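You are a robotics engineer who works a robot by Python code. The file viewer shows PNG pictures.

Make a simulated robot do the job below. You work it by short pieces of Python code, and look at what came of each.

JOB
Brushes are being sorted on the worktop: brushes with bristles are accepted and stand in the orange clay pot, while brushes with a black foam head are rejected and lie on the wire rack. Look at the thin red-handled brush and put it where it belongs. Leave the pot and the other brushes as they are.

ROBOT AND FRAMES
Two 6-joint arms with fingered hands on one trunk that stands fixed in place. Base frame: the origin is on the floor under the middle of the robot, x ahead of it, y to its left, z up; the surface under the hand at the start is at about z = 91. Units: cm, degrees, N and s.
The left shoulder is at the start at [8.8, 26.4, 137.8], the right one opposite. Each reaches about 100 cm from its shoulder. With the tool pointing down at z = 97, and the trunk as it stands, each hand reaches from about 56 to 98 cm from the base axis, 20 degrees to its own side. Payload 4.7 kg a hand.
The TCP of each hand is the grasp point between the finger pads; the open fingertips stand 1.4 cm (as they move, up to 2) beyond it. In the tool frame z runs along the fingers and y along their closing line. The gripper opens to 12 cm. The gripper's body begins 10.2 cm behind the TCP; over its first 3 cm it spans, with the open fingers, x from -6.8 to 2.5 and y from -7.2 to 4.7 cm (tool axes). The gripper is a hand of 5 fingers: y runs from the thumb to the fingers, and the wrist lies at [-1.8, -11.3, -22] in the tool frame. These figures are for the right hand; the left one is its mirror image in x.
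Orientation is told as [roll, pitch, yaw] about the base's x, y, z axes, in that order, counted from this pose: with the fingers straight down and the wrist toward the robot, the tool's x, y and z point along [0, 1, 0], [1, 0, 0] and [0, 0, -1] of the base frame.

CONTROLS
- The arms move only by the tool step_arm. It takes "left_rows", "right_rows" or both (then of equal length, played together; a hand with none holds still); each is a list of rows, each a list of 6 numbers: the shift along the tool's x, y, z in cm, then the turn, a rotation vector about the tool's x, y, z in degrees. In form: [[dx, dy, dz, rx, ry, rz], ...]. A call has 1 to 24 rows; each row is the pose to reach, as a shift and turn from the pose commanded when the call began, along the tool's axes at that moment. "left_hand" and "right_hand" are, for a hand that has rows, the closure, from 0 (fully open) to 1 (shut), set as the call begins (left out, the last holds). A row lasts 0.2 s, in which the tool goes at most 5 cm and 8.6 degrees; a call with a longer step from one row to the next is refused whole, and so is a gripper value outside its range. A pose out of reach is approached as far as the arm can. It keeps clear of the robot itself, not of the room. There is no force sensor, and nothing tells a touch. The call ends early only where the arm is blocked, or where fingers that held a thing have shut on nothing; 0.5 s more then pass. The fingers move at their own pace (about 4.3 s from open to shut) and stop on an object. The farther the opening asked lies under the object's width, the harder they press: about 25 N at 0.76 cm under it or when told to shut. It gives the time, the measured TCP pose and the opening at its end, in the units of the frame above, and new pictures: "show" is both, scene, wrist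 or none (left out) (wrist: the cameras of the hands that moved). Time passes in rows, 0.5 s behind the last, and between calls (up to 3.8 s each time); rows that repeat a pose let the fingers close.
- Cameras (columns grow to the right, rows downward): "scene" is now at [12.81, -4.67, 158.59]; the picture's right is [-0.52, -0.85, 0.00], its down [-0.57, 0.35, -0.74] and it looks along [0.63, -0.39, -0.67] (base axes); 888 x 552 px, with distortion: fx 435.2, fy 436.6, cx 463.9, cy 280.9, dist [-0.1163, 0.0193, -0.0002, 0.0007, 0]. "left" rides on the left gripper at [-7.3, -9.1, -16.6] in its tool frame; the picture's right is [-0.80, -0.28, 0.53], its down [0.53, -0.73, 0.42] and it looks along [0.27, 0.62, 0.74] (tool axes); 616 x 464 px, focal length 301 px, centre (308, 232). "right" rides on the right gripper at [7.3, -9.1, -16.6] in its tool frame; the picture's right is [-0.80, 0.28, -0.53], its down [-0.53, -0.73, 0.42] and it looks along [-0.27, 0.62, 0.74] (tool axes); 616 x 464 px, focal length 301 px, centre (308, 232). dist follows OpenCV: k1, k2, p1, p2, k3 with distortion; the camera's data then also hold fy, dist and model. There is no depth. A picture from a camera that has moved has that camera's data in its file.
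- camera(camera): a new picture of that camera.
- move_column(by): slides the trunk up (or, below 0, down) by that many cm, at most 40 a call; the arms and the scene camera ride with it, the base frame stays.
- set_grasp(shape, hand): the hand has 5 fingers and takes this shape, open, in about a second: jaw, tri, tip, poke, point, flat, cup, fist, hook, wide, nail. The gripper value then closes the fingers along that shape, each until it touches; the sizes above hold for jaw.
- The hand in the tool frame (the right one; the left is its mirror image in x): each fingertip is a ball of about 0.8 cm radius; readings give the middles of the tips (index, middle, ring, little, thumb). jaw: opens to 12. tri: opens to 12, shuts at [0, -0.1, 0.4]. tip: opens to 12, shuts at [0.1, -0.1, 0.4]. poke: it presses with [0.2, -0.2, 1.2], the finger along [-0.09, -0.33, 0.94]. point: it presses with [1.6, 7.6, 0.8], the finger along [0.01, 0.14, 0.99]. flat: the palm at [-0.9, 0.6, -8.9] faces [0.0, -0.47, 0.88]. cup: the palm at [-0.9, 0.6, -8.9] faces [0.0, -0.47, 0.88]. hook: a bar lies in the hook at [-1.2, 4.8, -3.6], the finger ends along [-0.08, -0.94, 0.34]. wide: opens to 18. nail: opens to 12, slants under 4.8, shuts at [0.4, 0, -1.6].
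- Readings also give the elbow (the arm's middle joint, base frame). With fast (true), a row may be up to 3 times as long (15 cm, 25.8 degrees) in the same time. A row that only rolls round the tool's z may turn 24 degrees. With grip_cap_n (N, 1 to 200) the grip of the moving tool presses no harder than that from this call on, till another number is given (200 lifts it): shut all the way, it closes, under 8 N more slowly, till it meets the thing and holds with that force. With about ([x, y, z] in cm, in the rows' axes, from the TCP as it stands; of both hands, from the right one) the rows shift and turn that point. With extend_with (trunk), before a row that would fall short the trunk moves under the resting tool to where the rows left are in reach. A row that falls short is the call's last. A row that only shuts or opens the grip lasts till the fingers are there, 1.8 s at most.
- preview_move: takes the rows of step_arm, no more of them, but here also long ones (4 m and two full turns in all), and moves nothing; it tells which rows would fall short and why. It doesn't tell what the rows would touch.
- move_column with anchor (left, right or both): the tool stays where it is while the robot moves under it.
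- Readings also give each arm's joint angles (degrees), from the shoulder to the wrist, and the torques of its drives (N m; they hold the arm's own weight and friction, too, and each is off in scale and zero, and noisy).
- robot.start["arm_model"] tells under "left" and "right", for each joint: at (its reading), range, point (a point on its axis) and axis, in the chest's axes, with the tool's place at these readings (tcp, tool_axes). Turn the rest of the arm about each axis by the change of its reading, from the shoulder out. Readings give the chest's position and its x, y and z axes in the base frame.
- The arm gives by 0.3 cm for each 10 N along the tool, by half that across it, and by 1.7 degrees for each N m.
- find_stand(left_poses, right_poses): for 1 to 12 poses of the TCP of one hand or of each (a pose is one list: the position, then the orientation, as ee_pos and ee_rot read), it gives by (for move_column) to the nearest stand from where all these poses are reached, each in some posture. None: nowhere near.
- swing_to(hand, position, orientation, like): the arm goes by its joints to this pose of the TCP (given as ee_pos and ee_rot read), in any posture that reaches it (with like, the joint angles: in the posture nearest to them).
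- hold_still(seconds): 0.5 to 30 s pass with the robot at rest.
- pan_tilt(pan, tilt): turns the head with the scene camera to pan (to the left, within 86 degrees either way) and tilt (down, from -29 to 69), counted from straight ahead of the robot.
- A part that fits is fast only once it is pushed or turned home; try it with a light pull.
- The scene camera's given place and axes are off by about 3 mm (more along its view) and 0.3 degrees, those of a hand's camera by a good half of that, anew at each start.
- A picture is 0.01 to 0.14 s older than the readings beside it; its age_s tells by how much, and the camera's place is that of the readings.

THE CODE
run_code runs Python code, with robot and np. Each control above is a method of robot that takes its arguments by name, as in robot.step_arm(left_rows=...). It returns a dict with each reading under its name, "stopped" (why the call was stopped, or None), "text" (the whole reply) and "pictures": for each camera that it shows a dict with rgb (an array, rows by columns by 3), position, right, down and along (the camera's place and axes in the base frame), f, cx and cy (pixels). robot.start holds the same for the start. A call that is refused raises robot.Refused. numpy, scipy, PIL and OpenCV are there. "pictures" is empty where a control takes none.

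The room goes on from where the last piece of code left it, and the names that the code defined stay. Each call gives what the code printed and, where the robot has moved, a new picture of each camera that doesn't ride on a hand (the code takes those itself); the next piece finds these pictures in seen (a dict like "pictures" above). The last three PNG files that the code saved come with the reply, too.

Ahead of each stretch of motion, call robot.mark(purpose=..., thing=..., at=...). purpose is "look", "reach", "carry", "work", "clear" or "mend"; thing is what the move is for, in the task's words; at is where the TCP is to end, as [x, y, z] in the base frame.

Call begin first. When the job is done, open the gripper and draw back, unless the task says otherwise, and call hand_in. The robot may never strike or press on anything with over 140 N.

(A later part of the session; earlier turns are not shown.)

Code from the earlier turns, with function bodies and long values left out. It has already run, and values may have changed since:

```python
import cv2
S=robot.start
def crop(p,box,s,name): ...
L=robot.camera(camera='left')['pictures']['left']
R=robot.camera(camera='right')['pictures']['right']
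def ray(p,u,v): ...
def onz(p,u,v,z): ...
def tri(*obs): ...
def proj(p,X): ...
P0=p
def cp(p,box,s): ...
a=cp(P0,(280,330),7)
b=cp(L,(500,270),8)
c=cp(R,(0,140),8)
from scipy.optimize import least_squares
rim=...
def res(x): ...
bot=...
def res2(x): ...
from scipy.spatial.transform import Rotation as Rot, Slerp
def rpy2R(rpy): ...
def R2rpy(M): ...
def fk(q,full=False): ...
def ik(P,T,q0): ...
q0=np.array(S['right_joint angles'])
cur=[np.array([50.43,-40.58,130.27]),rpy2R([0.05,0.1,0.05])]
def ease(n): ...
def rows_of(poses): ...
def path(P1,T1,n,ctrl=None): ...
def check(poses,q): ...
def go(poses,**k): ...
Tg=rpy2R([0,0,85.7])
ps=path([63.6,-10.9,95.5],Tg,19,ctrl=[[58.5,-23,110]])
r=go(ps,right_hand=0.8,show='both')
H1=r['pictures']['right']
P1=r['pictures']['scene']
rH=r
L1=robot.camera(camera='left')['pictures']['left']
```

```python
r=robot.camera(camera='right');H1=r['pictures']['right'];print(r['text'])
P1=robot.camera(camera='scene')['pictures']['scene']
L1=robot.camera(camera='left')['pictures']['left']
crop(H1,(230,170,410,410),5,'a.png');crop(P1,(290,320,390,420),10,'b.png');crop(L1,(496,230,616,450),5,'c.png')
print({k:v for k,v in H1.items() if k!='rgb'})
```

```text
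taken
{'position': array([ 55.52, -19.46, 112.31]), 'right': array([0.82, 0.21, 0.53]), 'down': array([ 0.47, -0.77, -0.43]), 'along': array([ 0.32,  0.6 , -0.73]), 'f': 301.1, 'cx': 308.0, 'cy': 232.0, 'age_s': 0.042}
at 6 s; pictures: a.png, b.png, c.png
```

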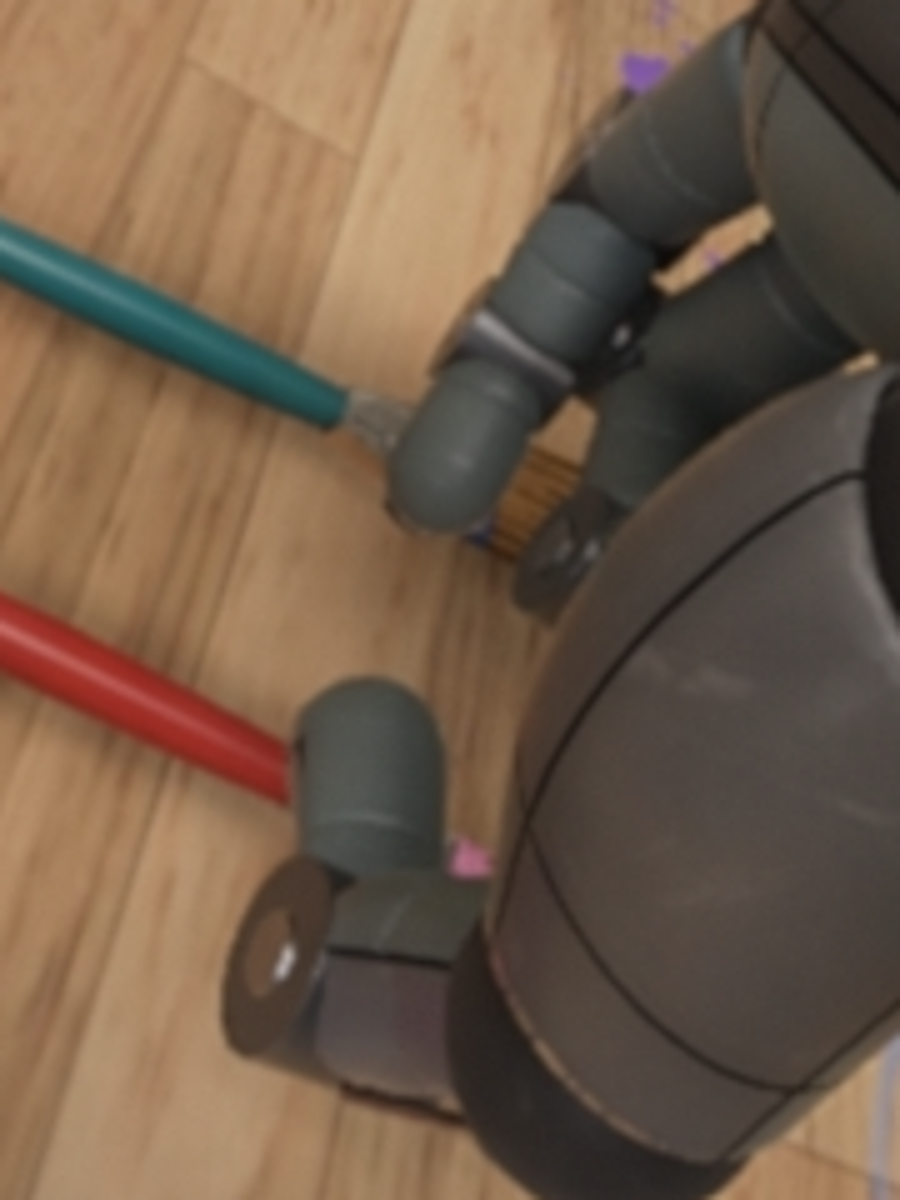

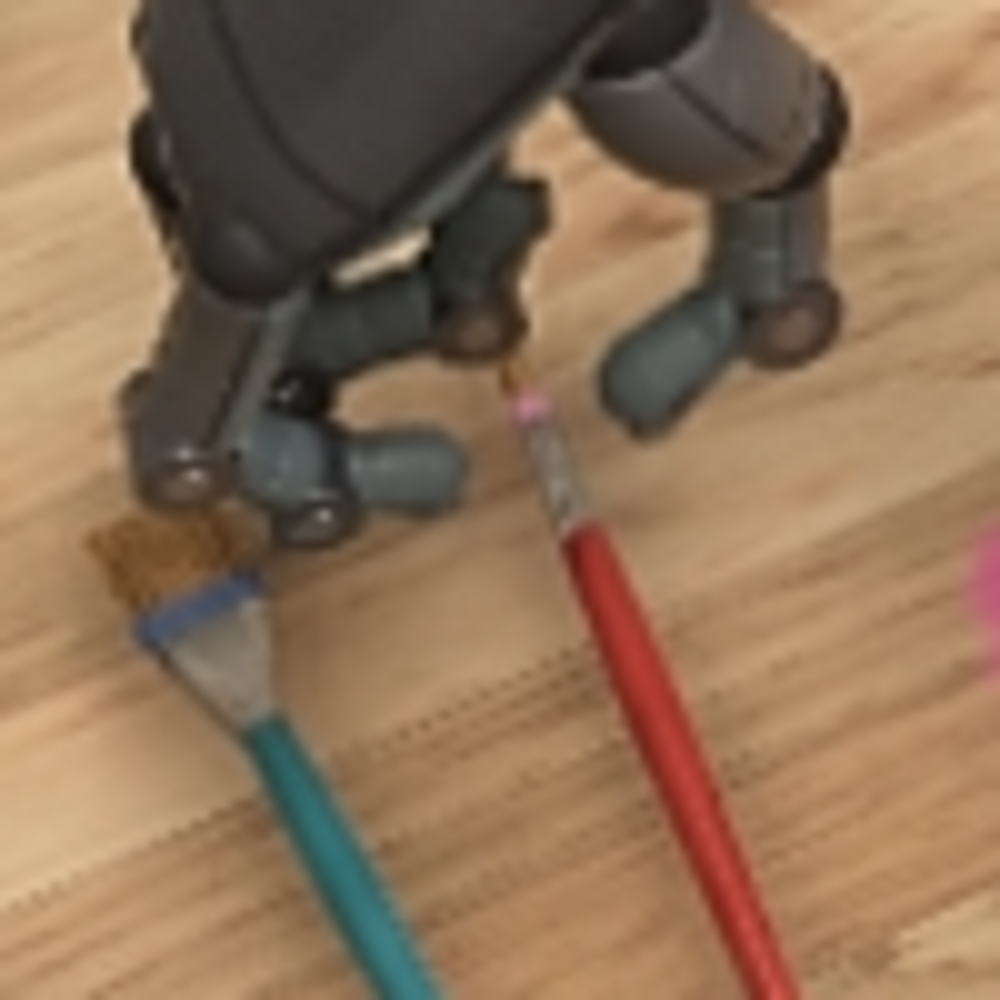

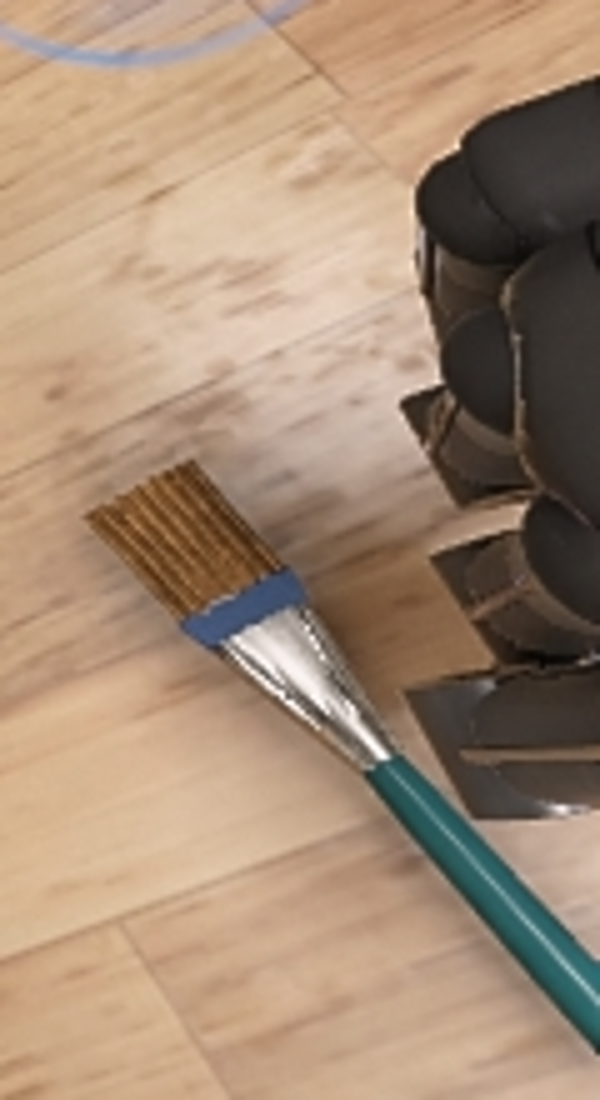

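```python
h=cp(H1,(230,170),5); s1=cp(P1,(290,320),10); l1=cp(L1,(496,230),5); h2=cp(H1,(0,0),2)
def toolpose(H):
    Cc=np.array([H['right'],H['down'],H['along']]).T
    C0=np.array([R['right'],R['down'],R['along']]).T
    T0=rpy2R(S['right_ee_rot']);Ct=T0.T@C0;pt=T0.T@(R['position']-np.array(S['right_ee_pos']))
    T=Cc@np.linalg.inv(Ct);return H['position']-T@pt,T
Pn,Tn=toolpose(H1);print(Pn,R2rpy(Tn))
tl=lambda X:Tn.T@(X-Pn)
for n,o in dict(itip=(h(445,478),s1(428,470)),ttip=(h(370,745),s1(645,385)),tIP=(h(272,955),s1(797,326)),iDIP=(h(462,330),s1(312,520)),iPIP=(h(585,150),s1(183,478))).items():
    X,e=tri(*o);print(n,X,tl(X),e)
ft=np.array(rH['right_fingertips'])[[0,4]]
print((proj(H1,Pn+ft@Tn.T)+.5-[230,170])*5,(proj(P1,Pn+ft@Tn.T)+.5-[290,320])*10)
print('teal ferr',tri(h(343,410),l1(383,764),c(148,322)),tri(h(343,410),l1(383,764)),tri(h(343,410),s1(263,724)))
print('board corner',tri(h(356,158),l1(122,920)))
print('pink',tri(h(472,860),b(862,350)),tri(h(472,860),b(862,350),c(649,376),a(436,215)))
print('red end',tri(h2(196,460),a(661,768)))
im=H1['rgb'].astype(float);m=(im[...,0]>1.9*im[...,1])&(im[...,0]>1.9*im[...,2])
for u in range(100,290,15):
    vs=np.where(m[215:345,u])[0]+215
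    A_=onz(H1,u,vs.min()-.5,91.55);B_=onz(H1,u,vs.max()+.5,91.55);print(u,(A_+B_)/2,A_-B_)
```

```text
[ 63.56 -10.77  95.63] [-0.05 -0.26 85.51]
itip [63.86 -8.57 96.58] [-0.13  2.22 -0.94] [0.15, 0.15]
ttip [ 63.59 -12.6   96.71] [-0.18 -1.81 -1.09] [0.13, 0.13]
tIP [ 62.7  -15.39  97.51] [ 0.49 -4.66 -1.91] [0.22, 0.22]
iDIP [63.45 -6.42 97.  ] [ 0.45  4.33 -1.35] [0.21, 0.21]
iPIP [63.34 -4.67 99.53] [ 0.69  6.08 -3.87] [0.17, 0.17]
[[451.24 460.16]
 [367.74 727.93]] [[445.47 469.12]
 [665.27 384.7 ]]
teal ferr (array([63.96, -4.81, 91.42]), [0.16, 0.04, 0.13]) (array([64.01, -4.85, 91.42]), [0.1, 0.1]) (array([64.51, -4.38, 90.91]), [0.21, 0.21])
board corner (array([63.07,  1.11, 90.85]), [0.02, 0.02])
pink (array([ 68.16, -11.59,  91.83]), [0.01, 0.01]) (array([ 68.17, -11.43,  91.82]), [0.15, 0.16, 0.21, 0.41])
red end (array([ 50.51, -10.26,  90.8 ]), [0.26, 0.26])
100 [ 50.72 -10.8   91.55] [-0.29  0.48  0.  ]
115 [ 51.64 -10.81  91.55] [-0.35  0.61  0.  ]
130 [ 52.61 -10.85  91.55] [-0.38  0.67  0.  ]
145 [ 53.63 -10.92  91.55] [-0.37  0.68  0.  ]
160 [ 54.67 -11.    91.55] [-0.42  0.82  0.  ]
175 [ 55.72 -11.01  91.55] [-0.41  0.83  0.  ]
190 [ 56.81 -11.06  91.55] [-0.43  0.91  0.  ]
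205 [ 57.94 -11.1   91.55] [-0.44  0.99  0.  ]
220 [ 59.11 -11.15  91.55] [-0.45  1.07  0.  ]
235 [ 60.33 -11.24  91.55] [-0.43  1.08  0.  ]
250 [ 61.58 -11.32  91.55] [-0.41  1.1   0.  ]
265 [ 62.87 -11.38  91.55] [-0.36  1.05  0.  ]
280 [ 64.19 -11.4   91.55] [-0.29  0.92  0.  ]
at 6 s; pictures: none, as the robot has not moved
```

```python
Tg=rpy2R([0,0.1,86.6])
robot.mark(purpose='reach',thing='thin red-handled brush',at=[63.7,-11.22,90.15])
ps=path([63.7,-11.22,90.15],Tg,8,ctrl=[[63.7,-11.22,91.5]])
r=go(ps,right_hand=0.825,show='both');rD=r
H2=robot.camera(camera='right')['pictures']['right'];P2=robot.camera(camera='scene')['pictures']['scene']
Pn,Tn=toolpose(H2);print(Pn,R2rpy(Tn))
crop(H2,(200,170,420,410),4,'a.png');crop(P2,(290,330,390,430),9,'b.png')
```

```text
stopped None
clock 7.9
right_ee_pos [63.59, -11.01, 90.47]
right_ee_rot [-0.2, 0.0, 86.5]
right_gripper_width 2.09
right_fingertips [[0.33, 1.93, -1.51], [-1.06, -0.51, -5.56], [-3.06, -0.92, -6.53], [-4.3, -0.97, -7.28], [0.31, -1.97, -1.68]]
right_joint angles [32.7, 4.4, 0.0, 82.8, 43.4, -101.1, -65.5]
right_joint torques [21.43, 2.13, -0.61, 9.66, 1.16, 0.57, -0.15]
chest position [0.69, -0.17, 136.82]
cmd [ 63.7  -11.22  90.15] [-0.   0.1 86.6]
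[ 63.6  -10.89  90.36] [-0.15 -0.1  86.5 ]
at 8 s; pictures: scene, a.png, b.png
```

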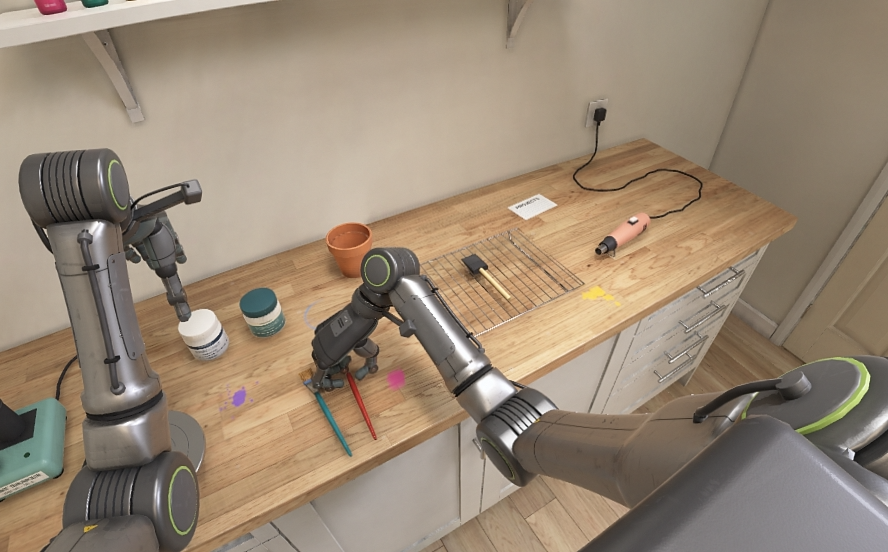

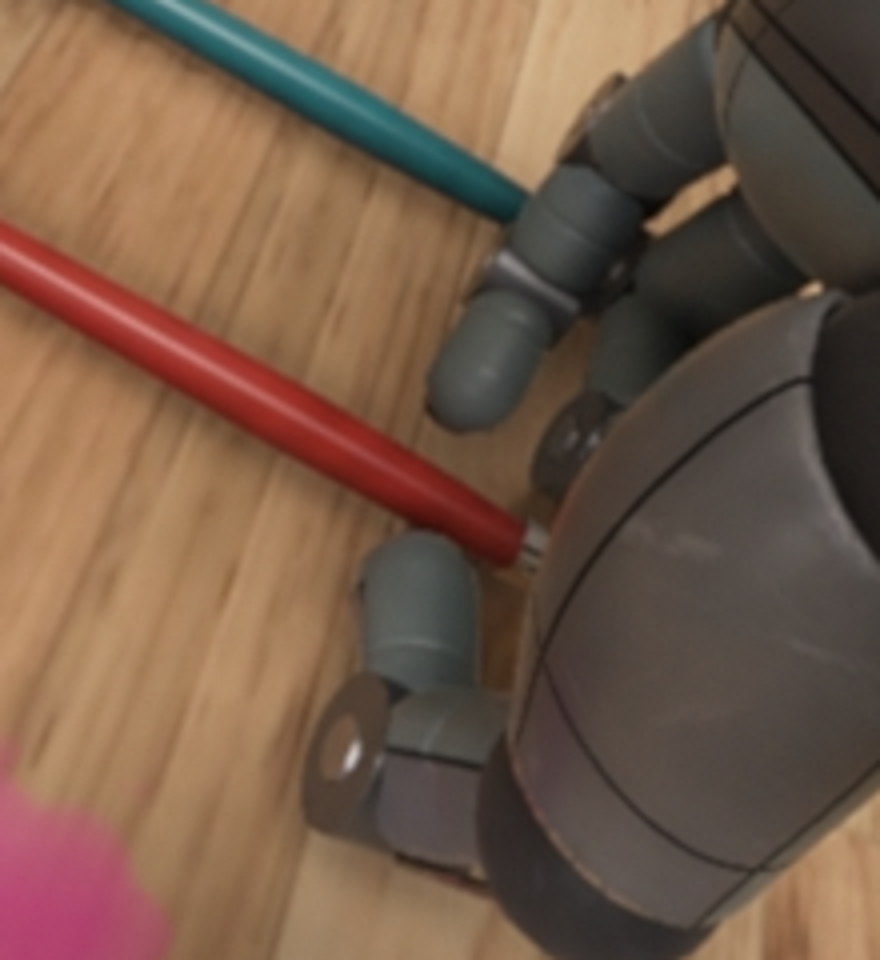

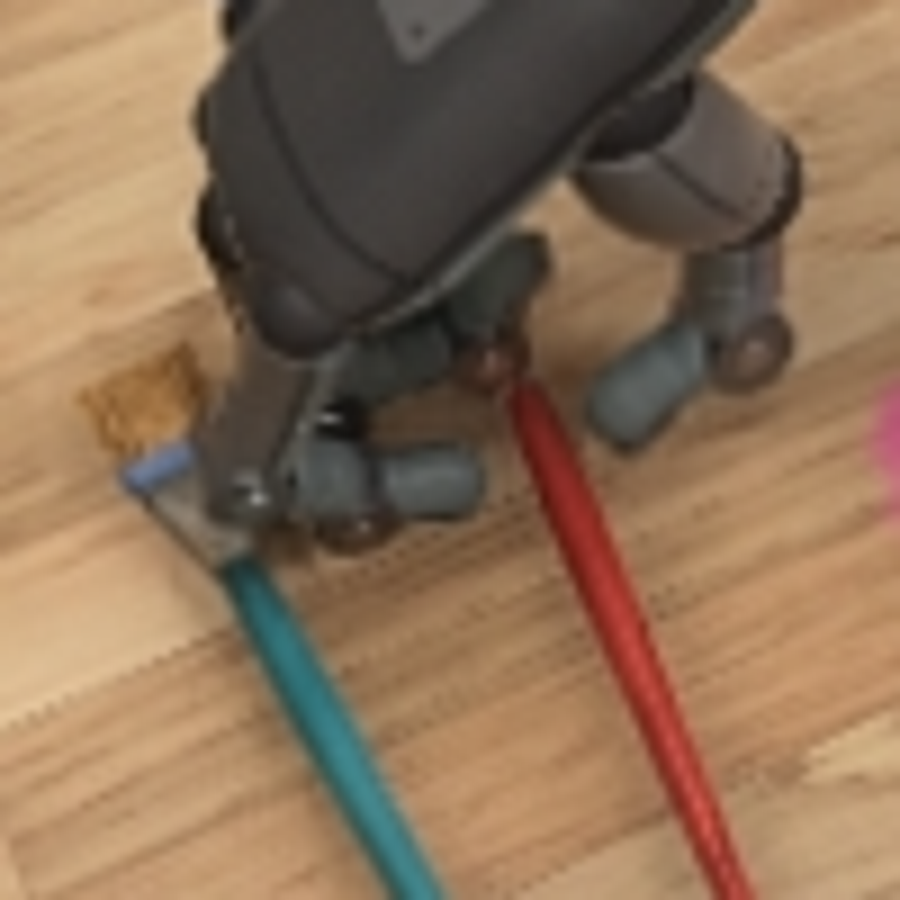

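```python
def ortho(p,z,xr,yr,st=0.04):
    xs=np.arange(*xr,st);ys=np.arange(*yr,st);X,Y=np.meshgrid(xs,ys)
    uv=proj(p,np.c_[X.ravel(),Y.ravel(),np.full(X.size,z)]).astype(np.float32)
    return cv2.remap(p['rgb'],uv[:,0].reshape(X.shape),uv[:,1].reshape(X.shape),cv2.INTER_CUBIC)
def hp(im):
    g=im.astype(np.float32)[...,1];g=np.log(g+5);return cv2.GaussianBlur(g,(0,0),3)-cv2.GaussianBlur(g,(0,0),20)
def shift(pa,pb,z,xr,yr):
    A_=hp(ortho(pa,z,xr,yr));B_=hp(ortho(pb,z,xr,yr));m=25
    cc=cv2.matchTemplate(A_,B_[m:-m,m:-m],cv2.TM_CCOEFF_NORMED);j=np.unravel_index(cc.argmax(),cc.shape)
    return (np.array(j[::-1])-m)*.04,round(float(cc.max()),2)
for z in (90.6,90.8,91,91.2):
    print(z,'H2-R',shift(H2,R,z,(55,63),(-22,-14)),'H1-R',shift(H1,R,z,(55,63),(-22,-14)),'H2-L',shift(H2,L,z,(59,68),(0,14)),'H1-L',shift(H1,L,z,(59,68),(0,14)),'H1-H2',shift(H1,H2,z,(52,66),(-2,14)))
```

```text
90.6 H2-R (array([0.16, 1.  ]), 0.36) H1-R (array([0.2 , 0.84]), 0.4) H2-L (array([-0.04,  1.  ]), 0.08) H1-L (array([0., 1.]), 0.11) H1-H2 (array([ 0.04, -0.16]), 0.91)
90.8 H2-R (array([0.2, 1. ]), 0.35) H1-R (array([0.24, 0.88]), 0.4) H2-L (array([-0.08,  1.  ]), 0.08) H1-L (array([-0.04,  1.  ]), 0.11) H1-H2 (array([ 0.04, -0.08]), 0.91)
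91 H2-R (array([0.2 , 0.68]), 0.33) H1-R (array([0.28, 0.96]), 0.39) H2-L (array([-0.16,  0.8 ]), 0.08) H1-L (array([-0.12,  0.72]), 0.1) H1-H2 (array([0.04, 0.  ]), 0.91)
91.2 H2-R (array([0.2 , 0.68]), 0.32) H1-R (array([0.28, 1.  ]), 0.39) H2-L (array([-0.24,  0.44]), 0.07) H1-L (array([-0.2 ,  0.44]), 0.1) H1-H2 (array([0.04, 0.04]), 0.91)
at 8 s; pictures: none, as the robot has not moved
```

```python
robot.mark(purpose='reach',thing='thin red-handled brush',at=[63.7,-11.35,89.95])
pp=(np.array([63.7,-11.35,89.95]),Tg)
r=go([pp]*4,right_hand=1.0,grip_cap_n=5)
H3=robot.camera(camera='right')['pictures']['right'];P3=robot.camera(camera='scene')['pictures']['scene']
Pn,Tn=toolpose(H3);print(Pn,R2rpy(Tn))
crop(H3,(200,170,420,410),4,'a.png');crop(P3,(290,330,390,430),9,'b.png')
```

```text
stopped None
clock 9.3
right_ee_pos [63.64, -11.27, 90.29]
right_ee_rot [-0.2, 0.0, 86.5]
right_gripper_width 0.7
right_fingertips [[0.57, 1.0, -1.57], [-0.91, -0.46, -6.05], [-2.92, -0.79, -7.06], [-4.31, -0.99, -7.59], [0.27, -1.34, -1.66]]
right_joint angles [32.5, 4.5, 0.0, 82.6, 43.5, -100.8, -65.8]
right_joint torques [20.93, 2.98, -1.29, 9.3, 1.1, 0.42, -0.08]
chest position [0.7, -0.16, 136.82]
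cmd [ 63.7  -11.35  89.95] [ 0.   0.1 86.6]
[ 63.63 -11.21  90.1 ] [-0.15 -0.04 86.54]
at 9 s; pictures: scene, a.png, b.png
```

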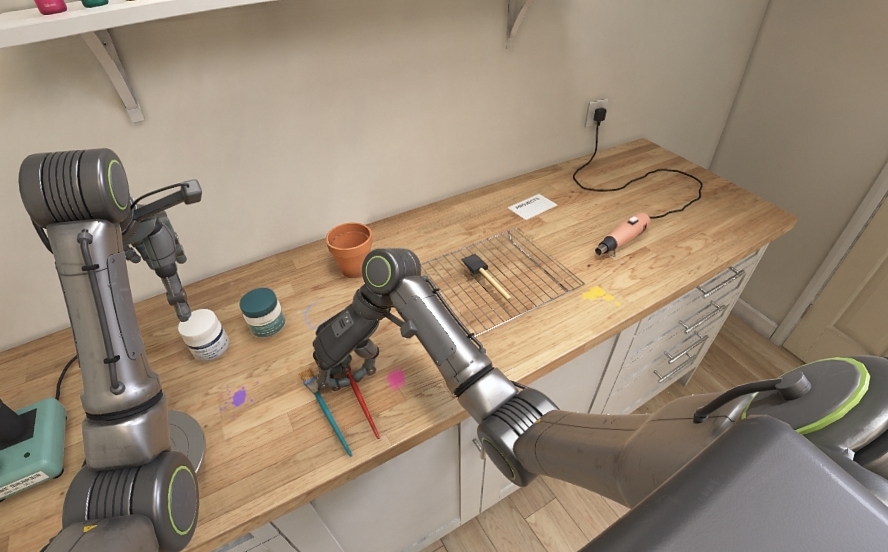

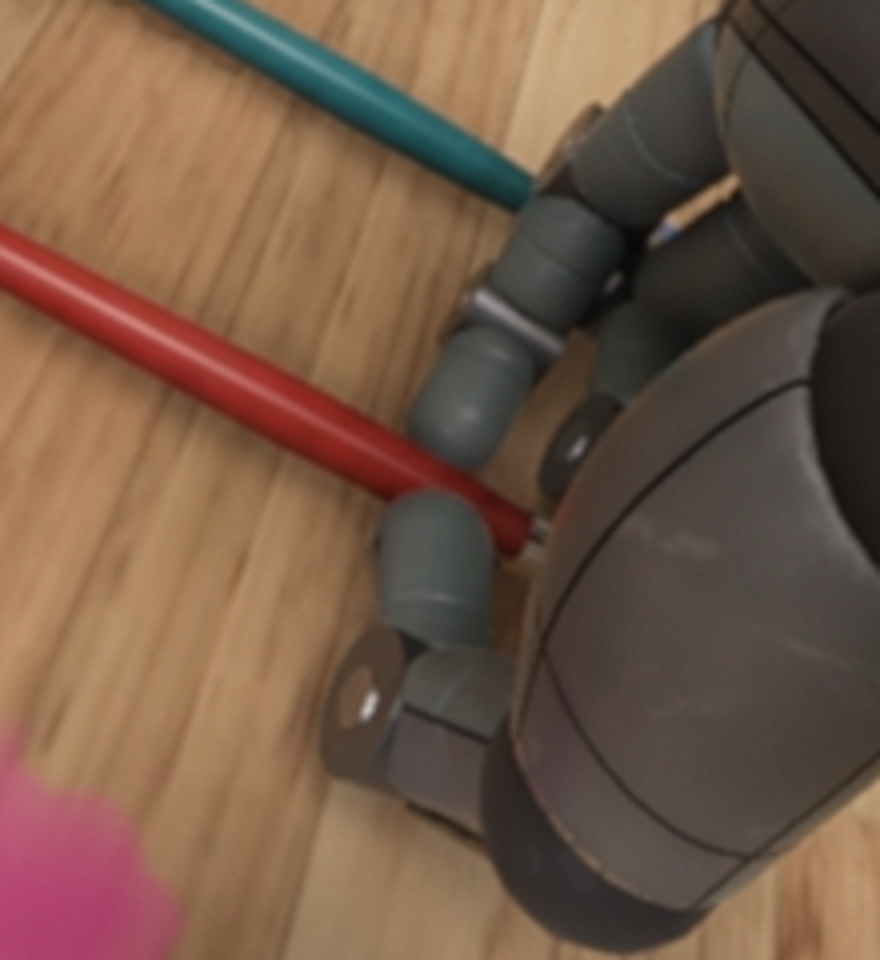

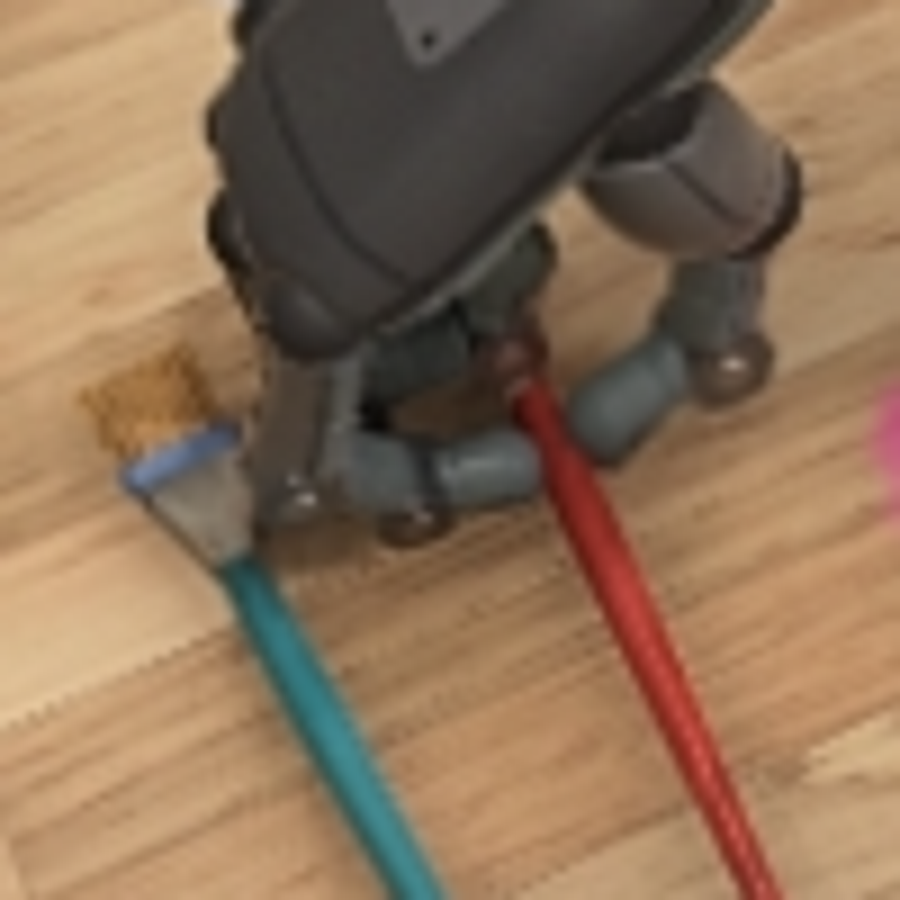

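```python
robot.mark(purpose='carry',thing='thin red-handled brush',at=[63.7,-11.35,94.75])
r=go([(np.array([63.7,-11.35,89.95+0.8*i]),Tg) for i in range(1,7)])
H4=robot.camera(camera='right')['pictures']['right'];P4=robot.camera(camera='scene')['pictures']['scene']
Pn,Tn=toolpose(H4);print(Pn,R2rpy(Tn))
crop(H4,(0,100,420,410),3,'a.png');crop(P4,(290,320,420,450),7,'b.png')
```

```text
stopped None
clock 11.0
right_ee_pos [63.65, -11.37, 94.91]
right_ee_rot [-0.3, 0.0, 86.5]
right_gripper_width 0.5
right_fingertips [[0.54, 0.87, -1.5], [-0.97, -0.45, -6.8], [-2.96, -0.55, -7.56], [-4.4, -0.74, -8.22], [0.27, -1.34, -1.66]]
right_joint angles [34.7, 5.5, 0.0, 87.3, 45.7, -105.3, -60.7]
right_joint torques [21.73, 2.65, -1.16, 9.62, 1.2, 0.47, 0.0]
chest position [0.7, -0.17, 136.82]
cmd [ 63.7  -11.35  94.75] [ 0.   0.1 86.6]
[ 63.58 -11.25  94.84] [-0.28 -0.09 86.63]
at 11 s; pictures: scene, a.png, b.png
```

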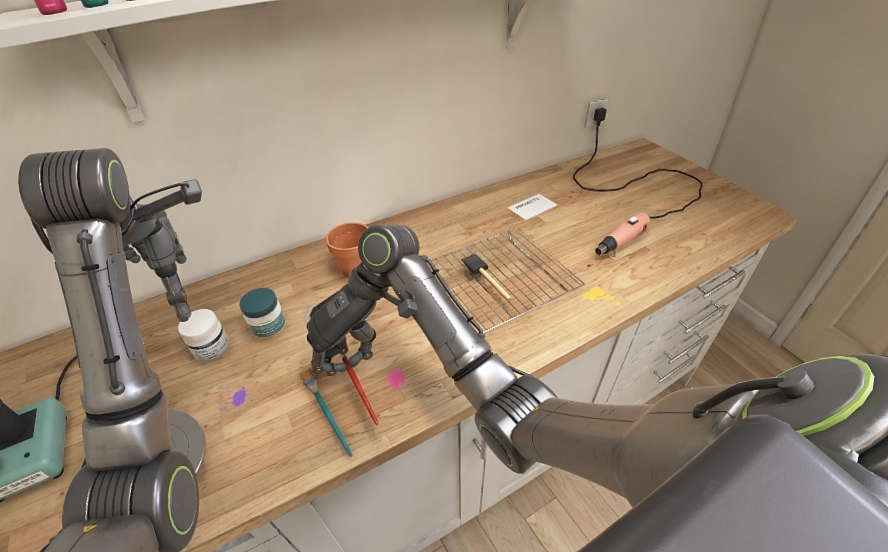

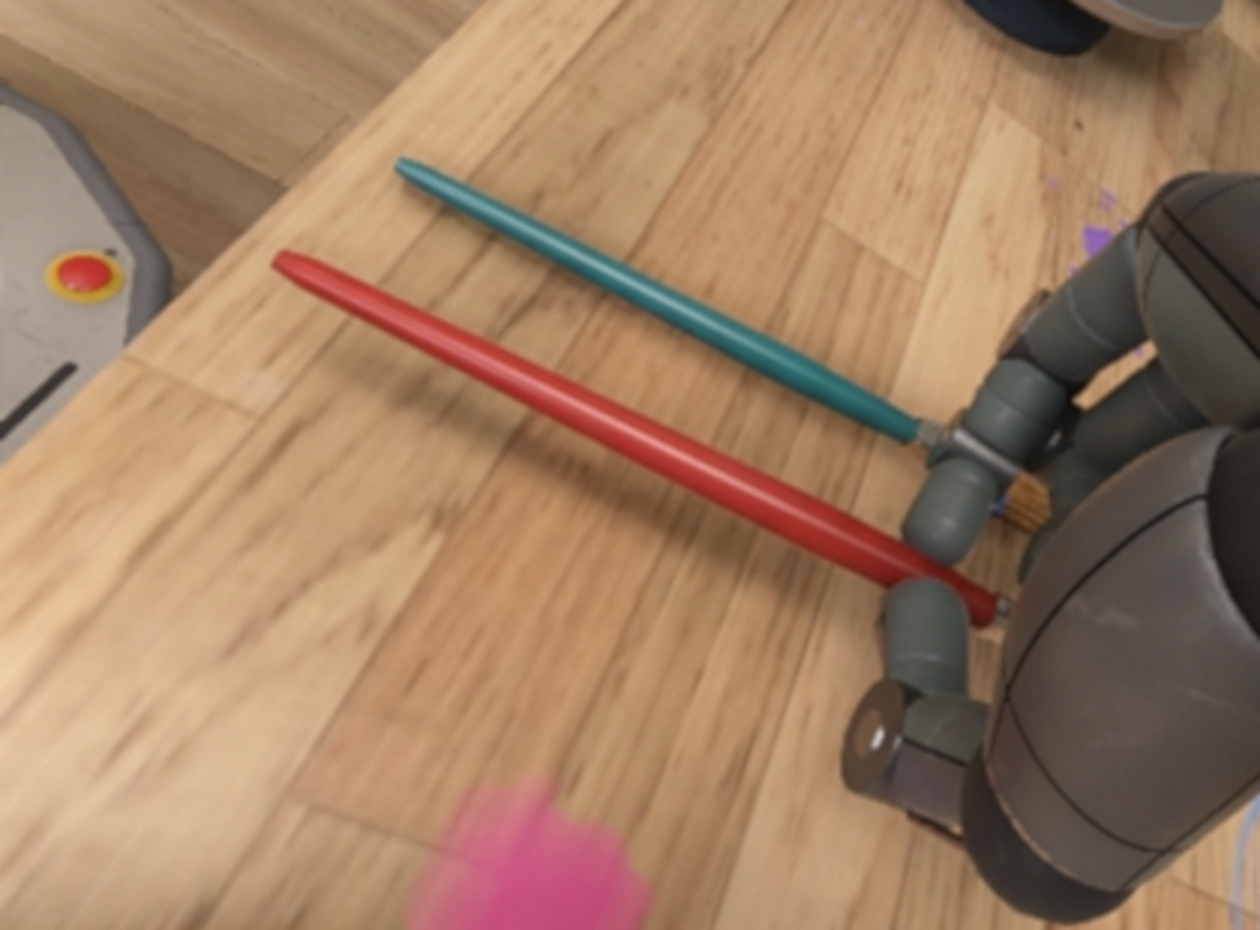

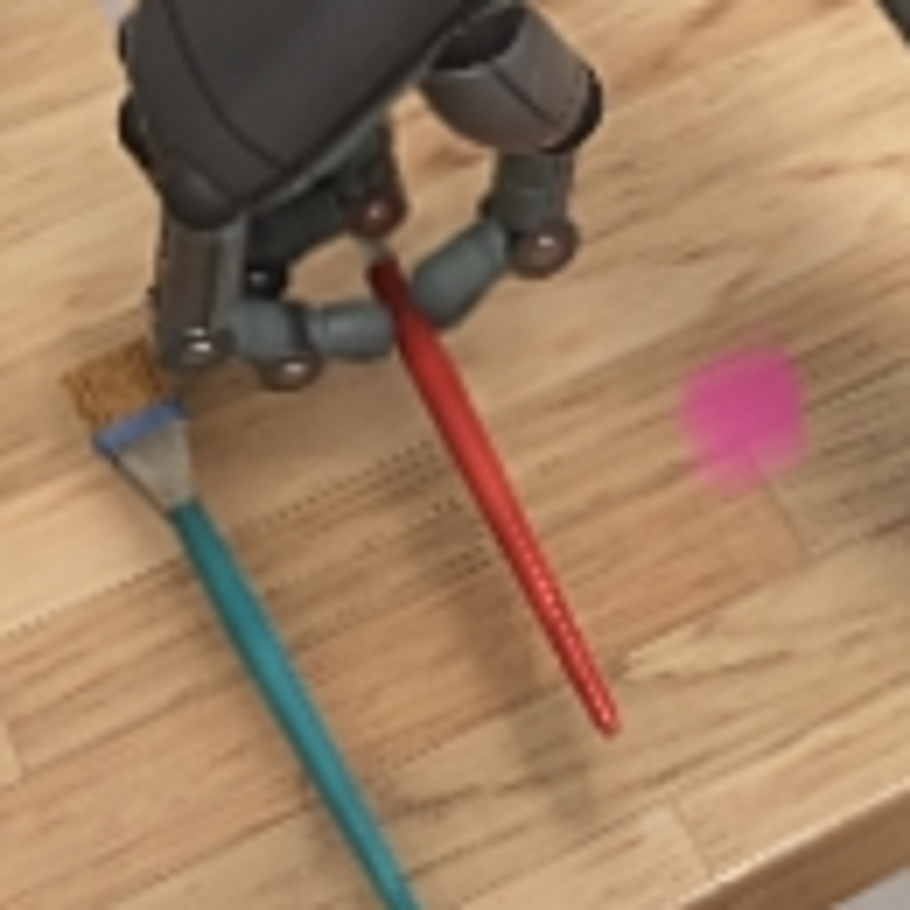

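```python
h=cp(H4,(0,100),3);s1=cp(P4,(290,320),7)
E,e=tri(h(277,260),s1(611,733));F,e2=tri(h(991,609),s1(380,263));print(E,tl(E),e,F,tl(F),e2)
# pot from the two hand cameras only
rim2=[o for o in rim if o[0] is not P0]
f_=lambda x:[np.linalg.norm(onz(*o,x[2])[:2]-x[:2])-x[3] for o in rim2]
rr=least_squares(f_,[93,-23,101,5]);print(rr.x,np.std(rr.fun))
for cam in (P0,L,R):
    for nm,lst,z in (('rim',rim,rr.x[2]),('bot',bot,91)):
        f_=lambda x:[np.linalg.norm(onz(*o,z)[:2]-x[:2])-x[2] for o in lst if o[0] is cam]
        print(nm,least_squares(f_,[93,-23.5,4]).x)
```

```text
[ 50.29 -11.21  95.21] [13.26 -0.74 -0.43] [0.25, 0.25] [ 65.4  -11.17  95.78] [-1.82  0.19 -0.93] [0.21, 0.21]
[ 93.31 -23.91 100.69   5.18] 0.22630251106044932
rim [ 93.98 -23.31   5.24]
bot [ 94.16 -23.44   3.72]
rim [ 93.61 -23.98   5.19]
bot [ 93.71 -23.99   3.56]
rim [ 92.99 -23.84   5.16]
bot [ 92.87 -23.84   3.16]
at 11 s; pictures: none, as the robot has not moved
```

```python
Et=np.array([13.2,-0.75,-0.7]);Gt=np.array([0.4,-0.2,-1.3]);ut=(Gt-Et)/np.linalg.norm(Gt-Et)
pot=np.array([93.4,-23.85,0])
Tp=Rot.from_euler('z',-20,degrees=True).as_matrix()@Rot.from_euler('y',-(90-27),degrees=True).as_matrix()@rpy2R([0,0,90])
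u=Tp@ut;d=np.r_[u[:2]/np.linalg.norm(u[:2]),0];print('lean',np.degrees(np.arccos(u[2])),d)
Ph=pot-1.0*d+[0,0,103.5]-Tp@Et;print(Ph)
ps=path(Ph,Tp,22,ctrl=[[67,-12.5,108],[85,-21,120]])
check(ps,np.array(r['right_joint angles']))
print(np.array([P+T@Et for P,T in ps]))
print(robot.preview_move(right_rows=rows_of(ps+[(Ph-[0,0,11.6],Tp)]))['text'])
```

```text
lean 24.432602162921878 [ 0.97 -0.24  0.  ]
[ 98.9  -25.17 114.94]
[ 63.76 -11.37  94.97] [  35.    6.    0.   86.   46. -105.  -61.] 0.0 step 0.2 0.4
[ 63.94 -11.44  95.61] [  35.    6.    0.   87.   45. -105.  -61.] 0.0 step 0.7 1.1
[ 64.27 -11.56  96.65] [  36.    6.    0.   89.   45. -105.  -60.] 0.0 step 1.1 1.7
[ 64.82 -11.78  98.02] [  36.    6.    0.   91.   44. -105.  -60.] 0.0 step 1.5 2.3
[ 65.63 -12.12  99.7 ] [  37.    7.    0.   93.   44. -105.  -59.] 0.0 step 1.9 2.8
[ 66.74 -12.59 101.6 ] [  38.    7.    0.   94.   43. -104.  -59.] 0.0 step 2.3 3.3
[ 68.2  -13.22 103.66] [  39.    8.    0.   96.   42. -103.  -59.] 0.0 step 2.6 3.7
[ 70.02 -14.01 105.79] [  41.   10.    0.   96.   41. -102.  -59.] 0.0 step 2.9 4.0
[ 72.18 -14.94 107.9 ] [  42.   11.    0.   96.   40. -100.  -60.] 0.0 step 3.2 4.3
[ 74.63 -15.99 109.9 ] [ 44.  12.   0.  95.  39. -97. -62.] 0.0 step 3.3 4.4
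[ 77.33 -17.13 111.71] [ 46.  14.   0.  93.  38. -93. -64.] 0.0 step 3.4 4.5
[ 80.17 -18.31 113.25] [ 47.  15.   0.  90.  37. -89. -66.] 0.0 step 3.4 4.5
[ 83.08 -19.49 114.48] [ 49.  16.   0.  87.  36. -84. -69.] 0.0 step 3.4 4.4
[ 85.95 -20.62 115.36] [ 50.  16.   0.  83.  35. -78. -72.] 0.0 step 3.2 4.3
[ 88.69 -21.67 115.89] [ 51.  17.   0.  79.  34. -73. -75.] 0.0 step 3.0 4.0
[ 91.21 -22.6  116.11] [ 52.  17.   0.  75.  34. -67. -78.] 0.0 step 2.7 3.7
[ 93.46 -23.4  116.08] [ 53.  17.   0.  71.  33. -61. -81.] 0.0 step 2.4 3.3
[ 95.36 -24.04 115.86] [ 54.  17.   0.  66.  34. -56. -83.] 0.0 step 2.0 2.8
[ 96.88 -24.54 115.55] [ 55.  17.   0.  63.  34. -51. -86.] 0.0 step 1.6 2.3
[ 97.99 -24.89 115.25] [ 55.  17.   0.  60.  35. -48. -88.] 0.0 step 1.2 1.7
[ 98.67 -25.1  115.03] [ 56.  17.   0.  58.  35. -46. -89.] 0.0 step 0.7 1.1
[ 98.9  -25.17 114.94] [ 56.  17.   0.  57.  35. -45. -90.] 0.0 step 0.3 0.4
[[ 50.53 -11.31  95.59]
 [ 50.7  -11.32  96.  ]
 [ 51.04 -11.36  96.66]
 [ 51.59 -11.46  97.53]
 [ 52.44 -11.65  98.58]
 [ 53.65 -11.97  99.76]
 [ 55.26 -12.44 101.01]
 [ 57.29 -13.06 102.27]
 [ 59.75 -13.83 103.47]
 [ 62.59 -14.74 104.55]
 [ 65.74 -15.76 105.45]
 [ 69.12 -16.84 106.12]
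 [ 72.61 -17.95 106.52]
 [ 76.1  -19.03 106.66]
 [ 79.47 -20.05 106.53]
 [ 82.61 -20.97 106.18]
 [ 85.43 -21.77 105.67]
 [ 87.85 -22.43 105.08]
 [ 89.8  -22.94 104.48]
 [ 91.24 -23.31 103.97]
 [ 92.13 -23.53 103.62]
 [ 92.43 -23.61 103.5 ]]
every row is in reach
right fingertips at the last pose, as now bent (base frame): [[97.6, -23.7, 103.9], [93.4, -23.6, 107.7], [93.5, -23.8, 109.8], [93.5, -24.0, 111.3], [96.8, -25.8, 104.2]]
at 11 s; pictures: scene
```

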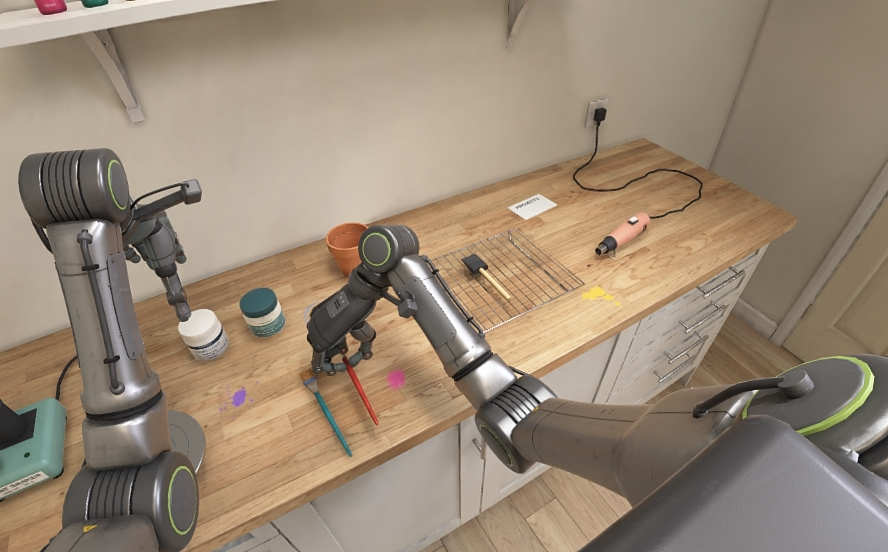

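```python
robot.mark(purpose='carry',thing='thin red-handled brush',at=[float(v) for v in Ph])
r=go(ps)
H5=robot.camera(camera='right')['pictures']['right'];P5=robot.camera(camera='scene')['pictures']['scene'];L5=robot.camera(camera='left')['pictures']['left']
Pn,Tn=toolpose(H5);print(Pn,R2rpy(Tn))
crop(H5,(0,0,616,464),2,'a.png');crop(P5,(270,120,450,300),5,'b.png');crop(L5,(466,0,616,150),6,'c.png')
```

```text
stopped None
clock 16.7
right_ee_pos [98.7, -25.08, 115.34]
right_ee_rot [-62.9, 0.2, 70.1]
right_gripper_width 0.34
right_fingertips [[0.54, 0.87, -1.5], [-0.97, -0.45, -6.8], [-3.0, -0.53, -7.61], [-4.4, -0.74, -8.22], [0.32, -1.32, -1.56]]
right_joint angles [54.9, 16.9, 0.0, 60.6, 34.2, -46.9, -88.2]
right_joint torques [30.83, 9.22, -1.4, 10.33, 0.58, 1.68, 0.04]
chest position [0.73, -0.2, 136.95]
cmd [ 98.9  -25.17 114.94] [-63.   0.  70.]
[ 98.74 -25.02 115.32] [-62.83   0.15  70.13]
at 17 s; pictures: scene, a.png, b.png, c.png
```

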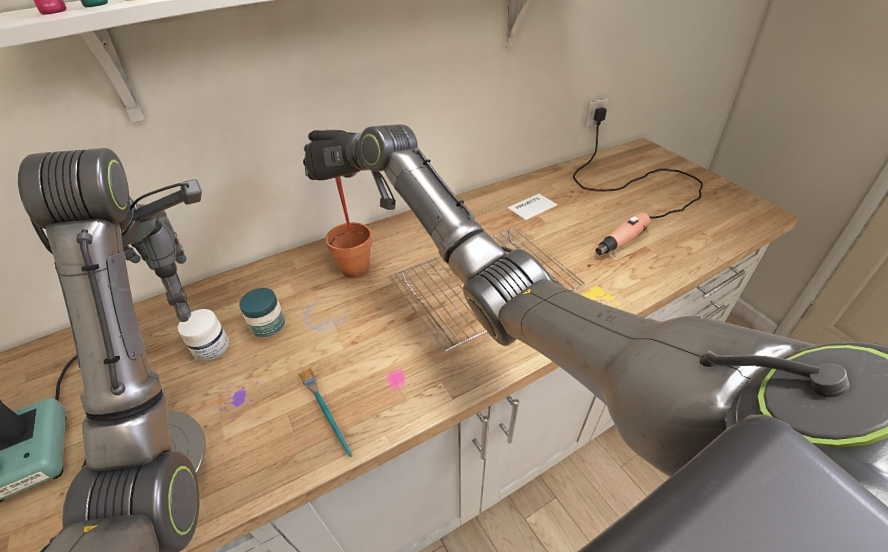

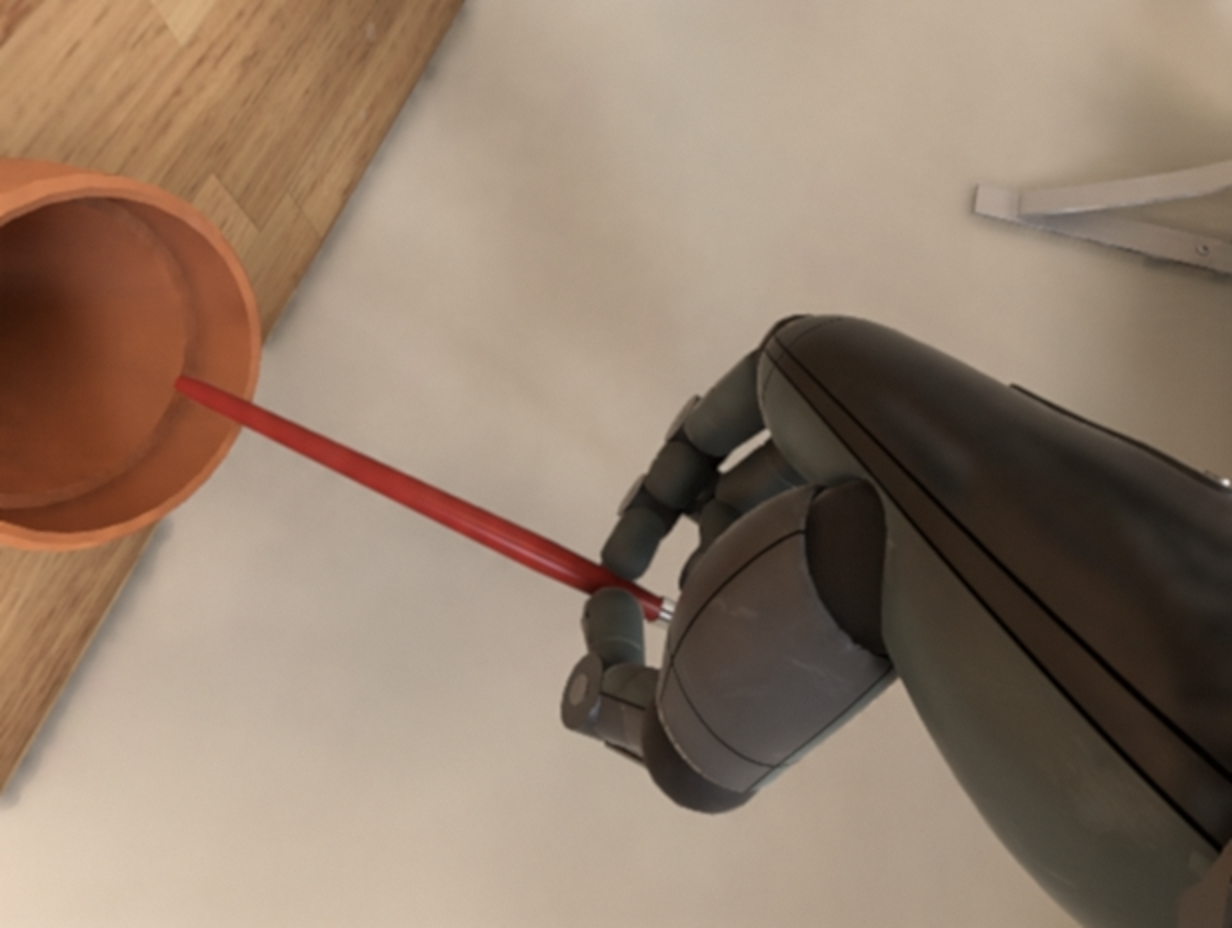

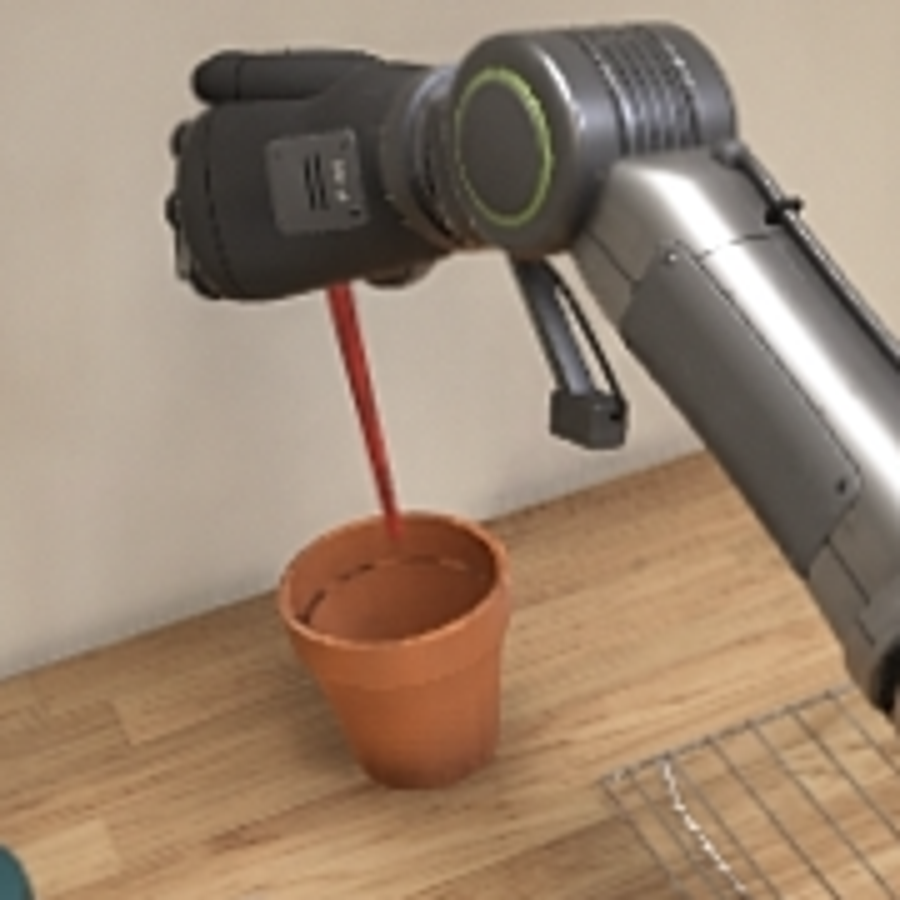

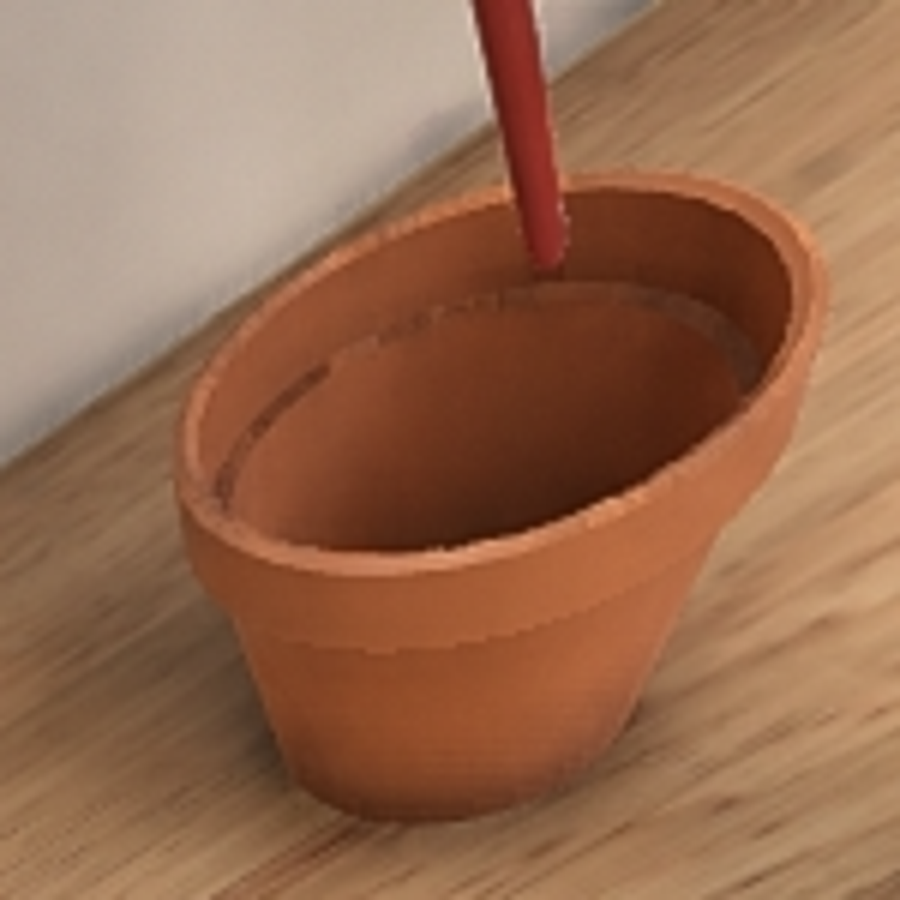

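```python
h=cp(H5,(0,0),2);s1=cp(P5,(270,120),5);l1=cp(L5,(466,0),6)
E,e=tri(h(179,383),l1(549,262));print(E,tl(E),e,tri(h(179,383),l1(549,262),s1(397,538)))
rim3=[h(*q) for q in [(80,173),(150,184),(210,222),(248,280),(261,350),(245,420),(205,482),(140,530),(60,550)]]+[l1(*q) for q in [(175,460),(205,375),(300,275),(430,207),(620,170),(730,185),(805,230),(829,290),(800,372),(700,470),(560,540),(385,576),(260,560),(195,520)]]
for lst in (rim3,rim3+rim2):
    rr=least_squares(lambda x:[np.linalg.norm(onz(*o,x[2])[:2]-x[:2])-x[3] for o in lst],[93,-23,101,5]);print(rr.x,np.std(rr.fun))
```

```text
[ 92.13 -24.07 103.74] [13.29 -1.33 -0.53] [0.04, 0.04] (array([ 92.17, -23.84, 103.78]), [0.23, 0.22, 0.42])
[ 93.53 -23.91 100.81   5.19] 0.04998998672677039
[ 93.42 -23.92 100.73   5.2 ] 0.20530250853493254
at 17 s; pictures: none, as the robot has not moved
```

```python
Pd=cur[0]+np.array([92.45,-23.78,91.9])-E
robot.mark(purpose='carry',thing='thin red-handled brush',at=[float(v) for v in Pd])
ps=path(Pd,Tp,11,ctrl=[Pd+[0,0,4]])
r=go(ps)
H6=robot.camera(camera='right')['pictures']['right'];P6=robot.camera(camera='scene')['pictures']['scene'];L6=robot.camera(camera='left')['pictures']['left']
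Et=tl(E)
Pn,Tn=toolpose(H6);print(Pn,R2rpy(Tn),'end',Pn+Tn@Et)
crop(H6,(0,0,616,464),2,'a.png');crop(P6,(270,120,450,300),5,'b.png');crop(L6,(466,0,616,150),6,'c.png')
```

```text
stopped None
clock 19.1
right_ee_pos [99.23, -24.81, 103.54]
right_ee_rot [-62.9, 0.2, 70.1]
right_gripper_width 0.36
right_fingertips [[0.54, 0.87, -1.5], [-0.97, -0.45, -6.8], [-3.0, -0.53, -7.61], [-4.4, -0.74, -8.22], [0.21, -1.3, -1.56]]
right_joint angles [51.9, 13.7, 0.0, 46.9, 42.4, -32.5, -102.2]
right_joint torques [29.87, 8.85, -1.46, 11.24, 0.75, 1.68, -0.07]
chest position [0.74, -0.19, 136.95]
cmd [ 99.22 -24.87 103.1 ] [-63.   0.  70.]
[ 99.23 -24.84 103.49] [-62.91   0.07  70.16] end [ 92.64 -23.89  91.9 ]
at 19 s; pictures: scene, a.png, b.png, c.png
```

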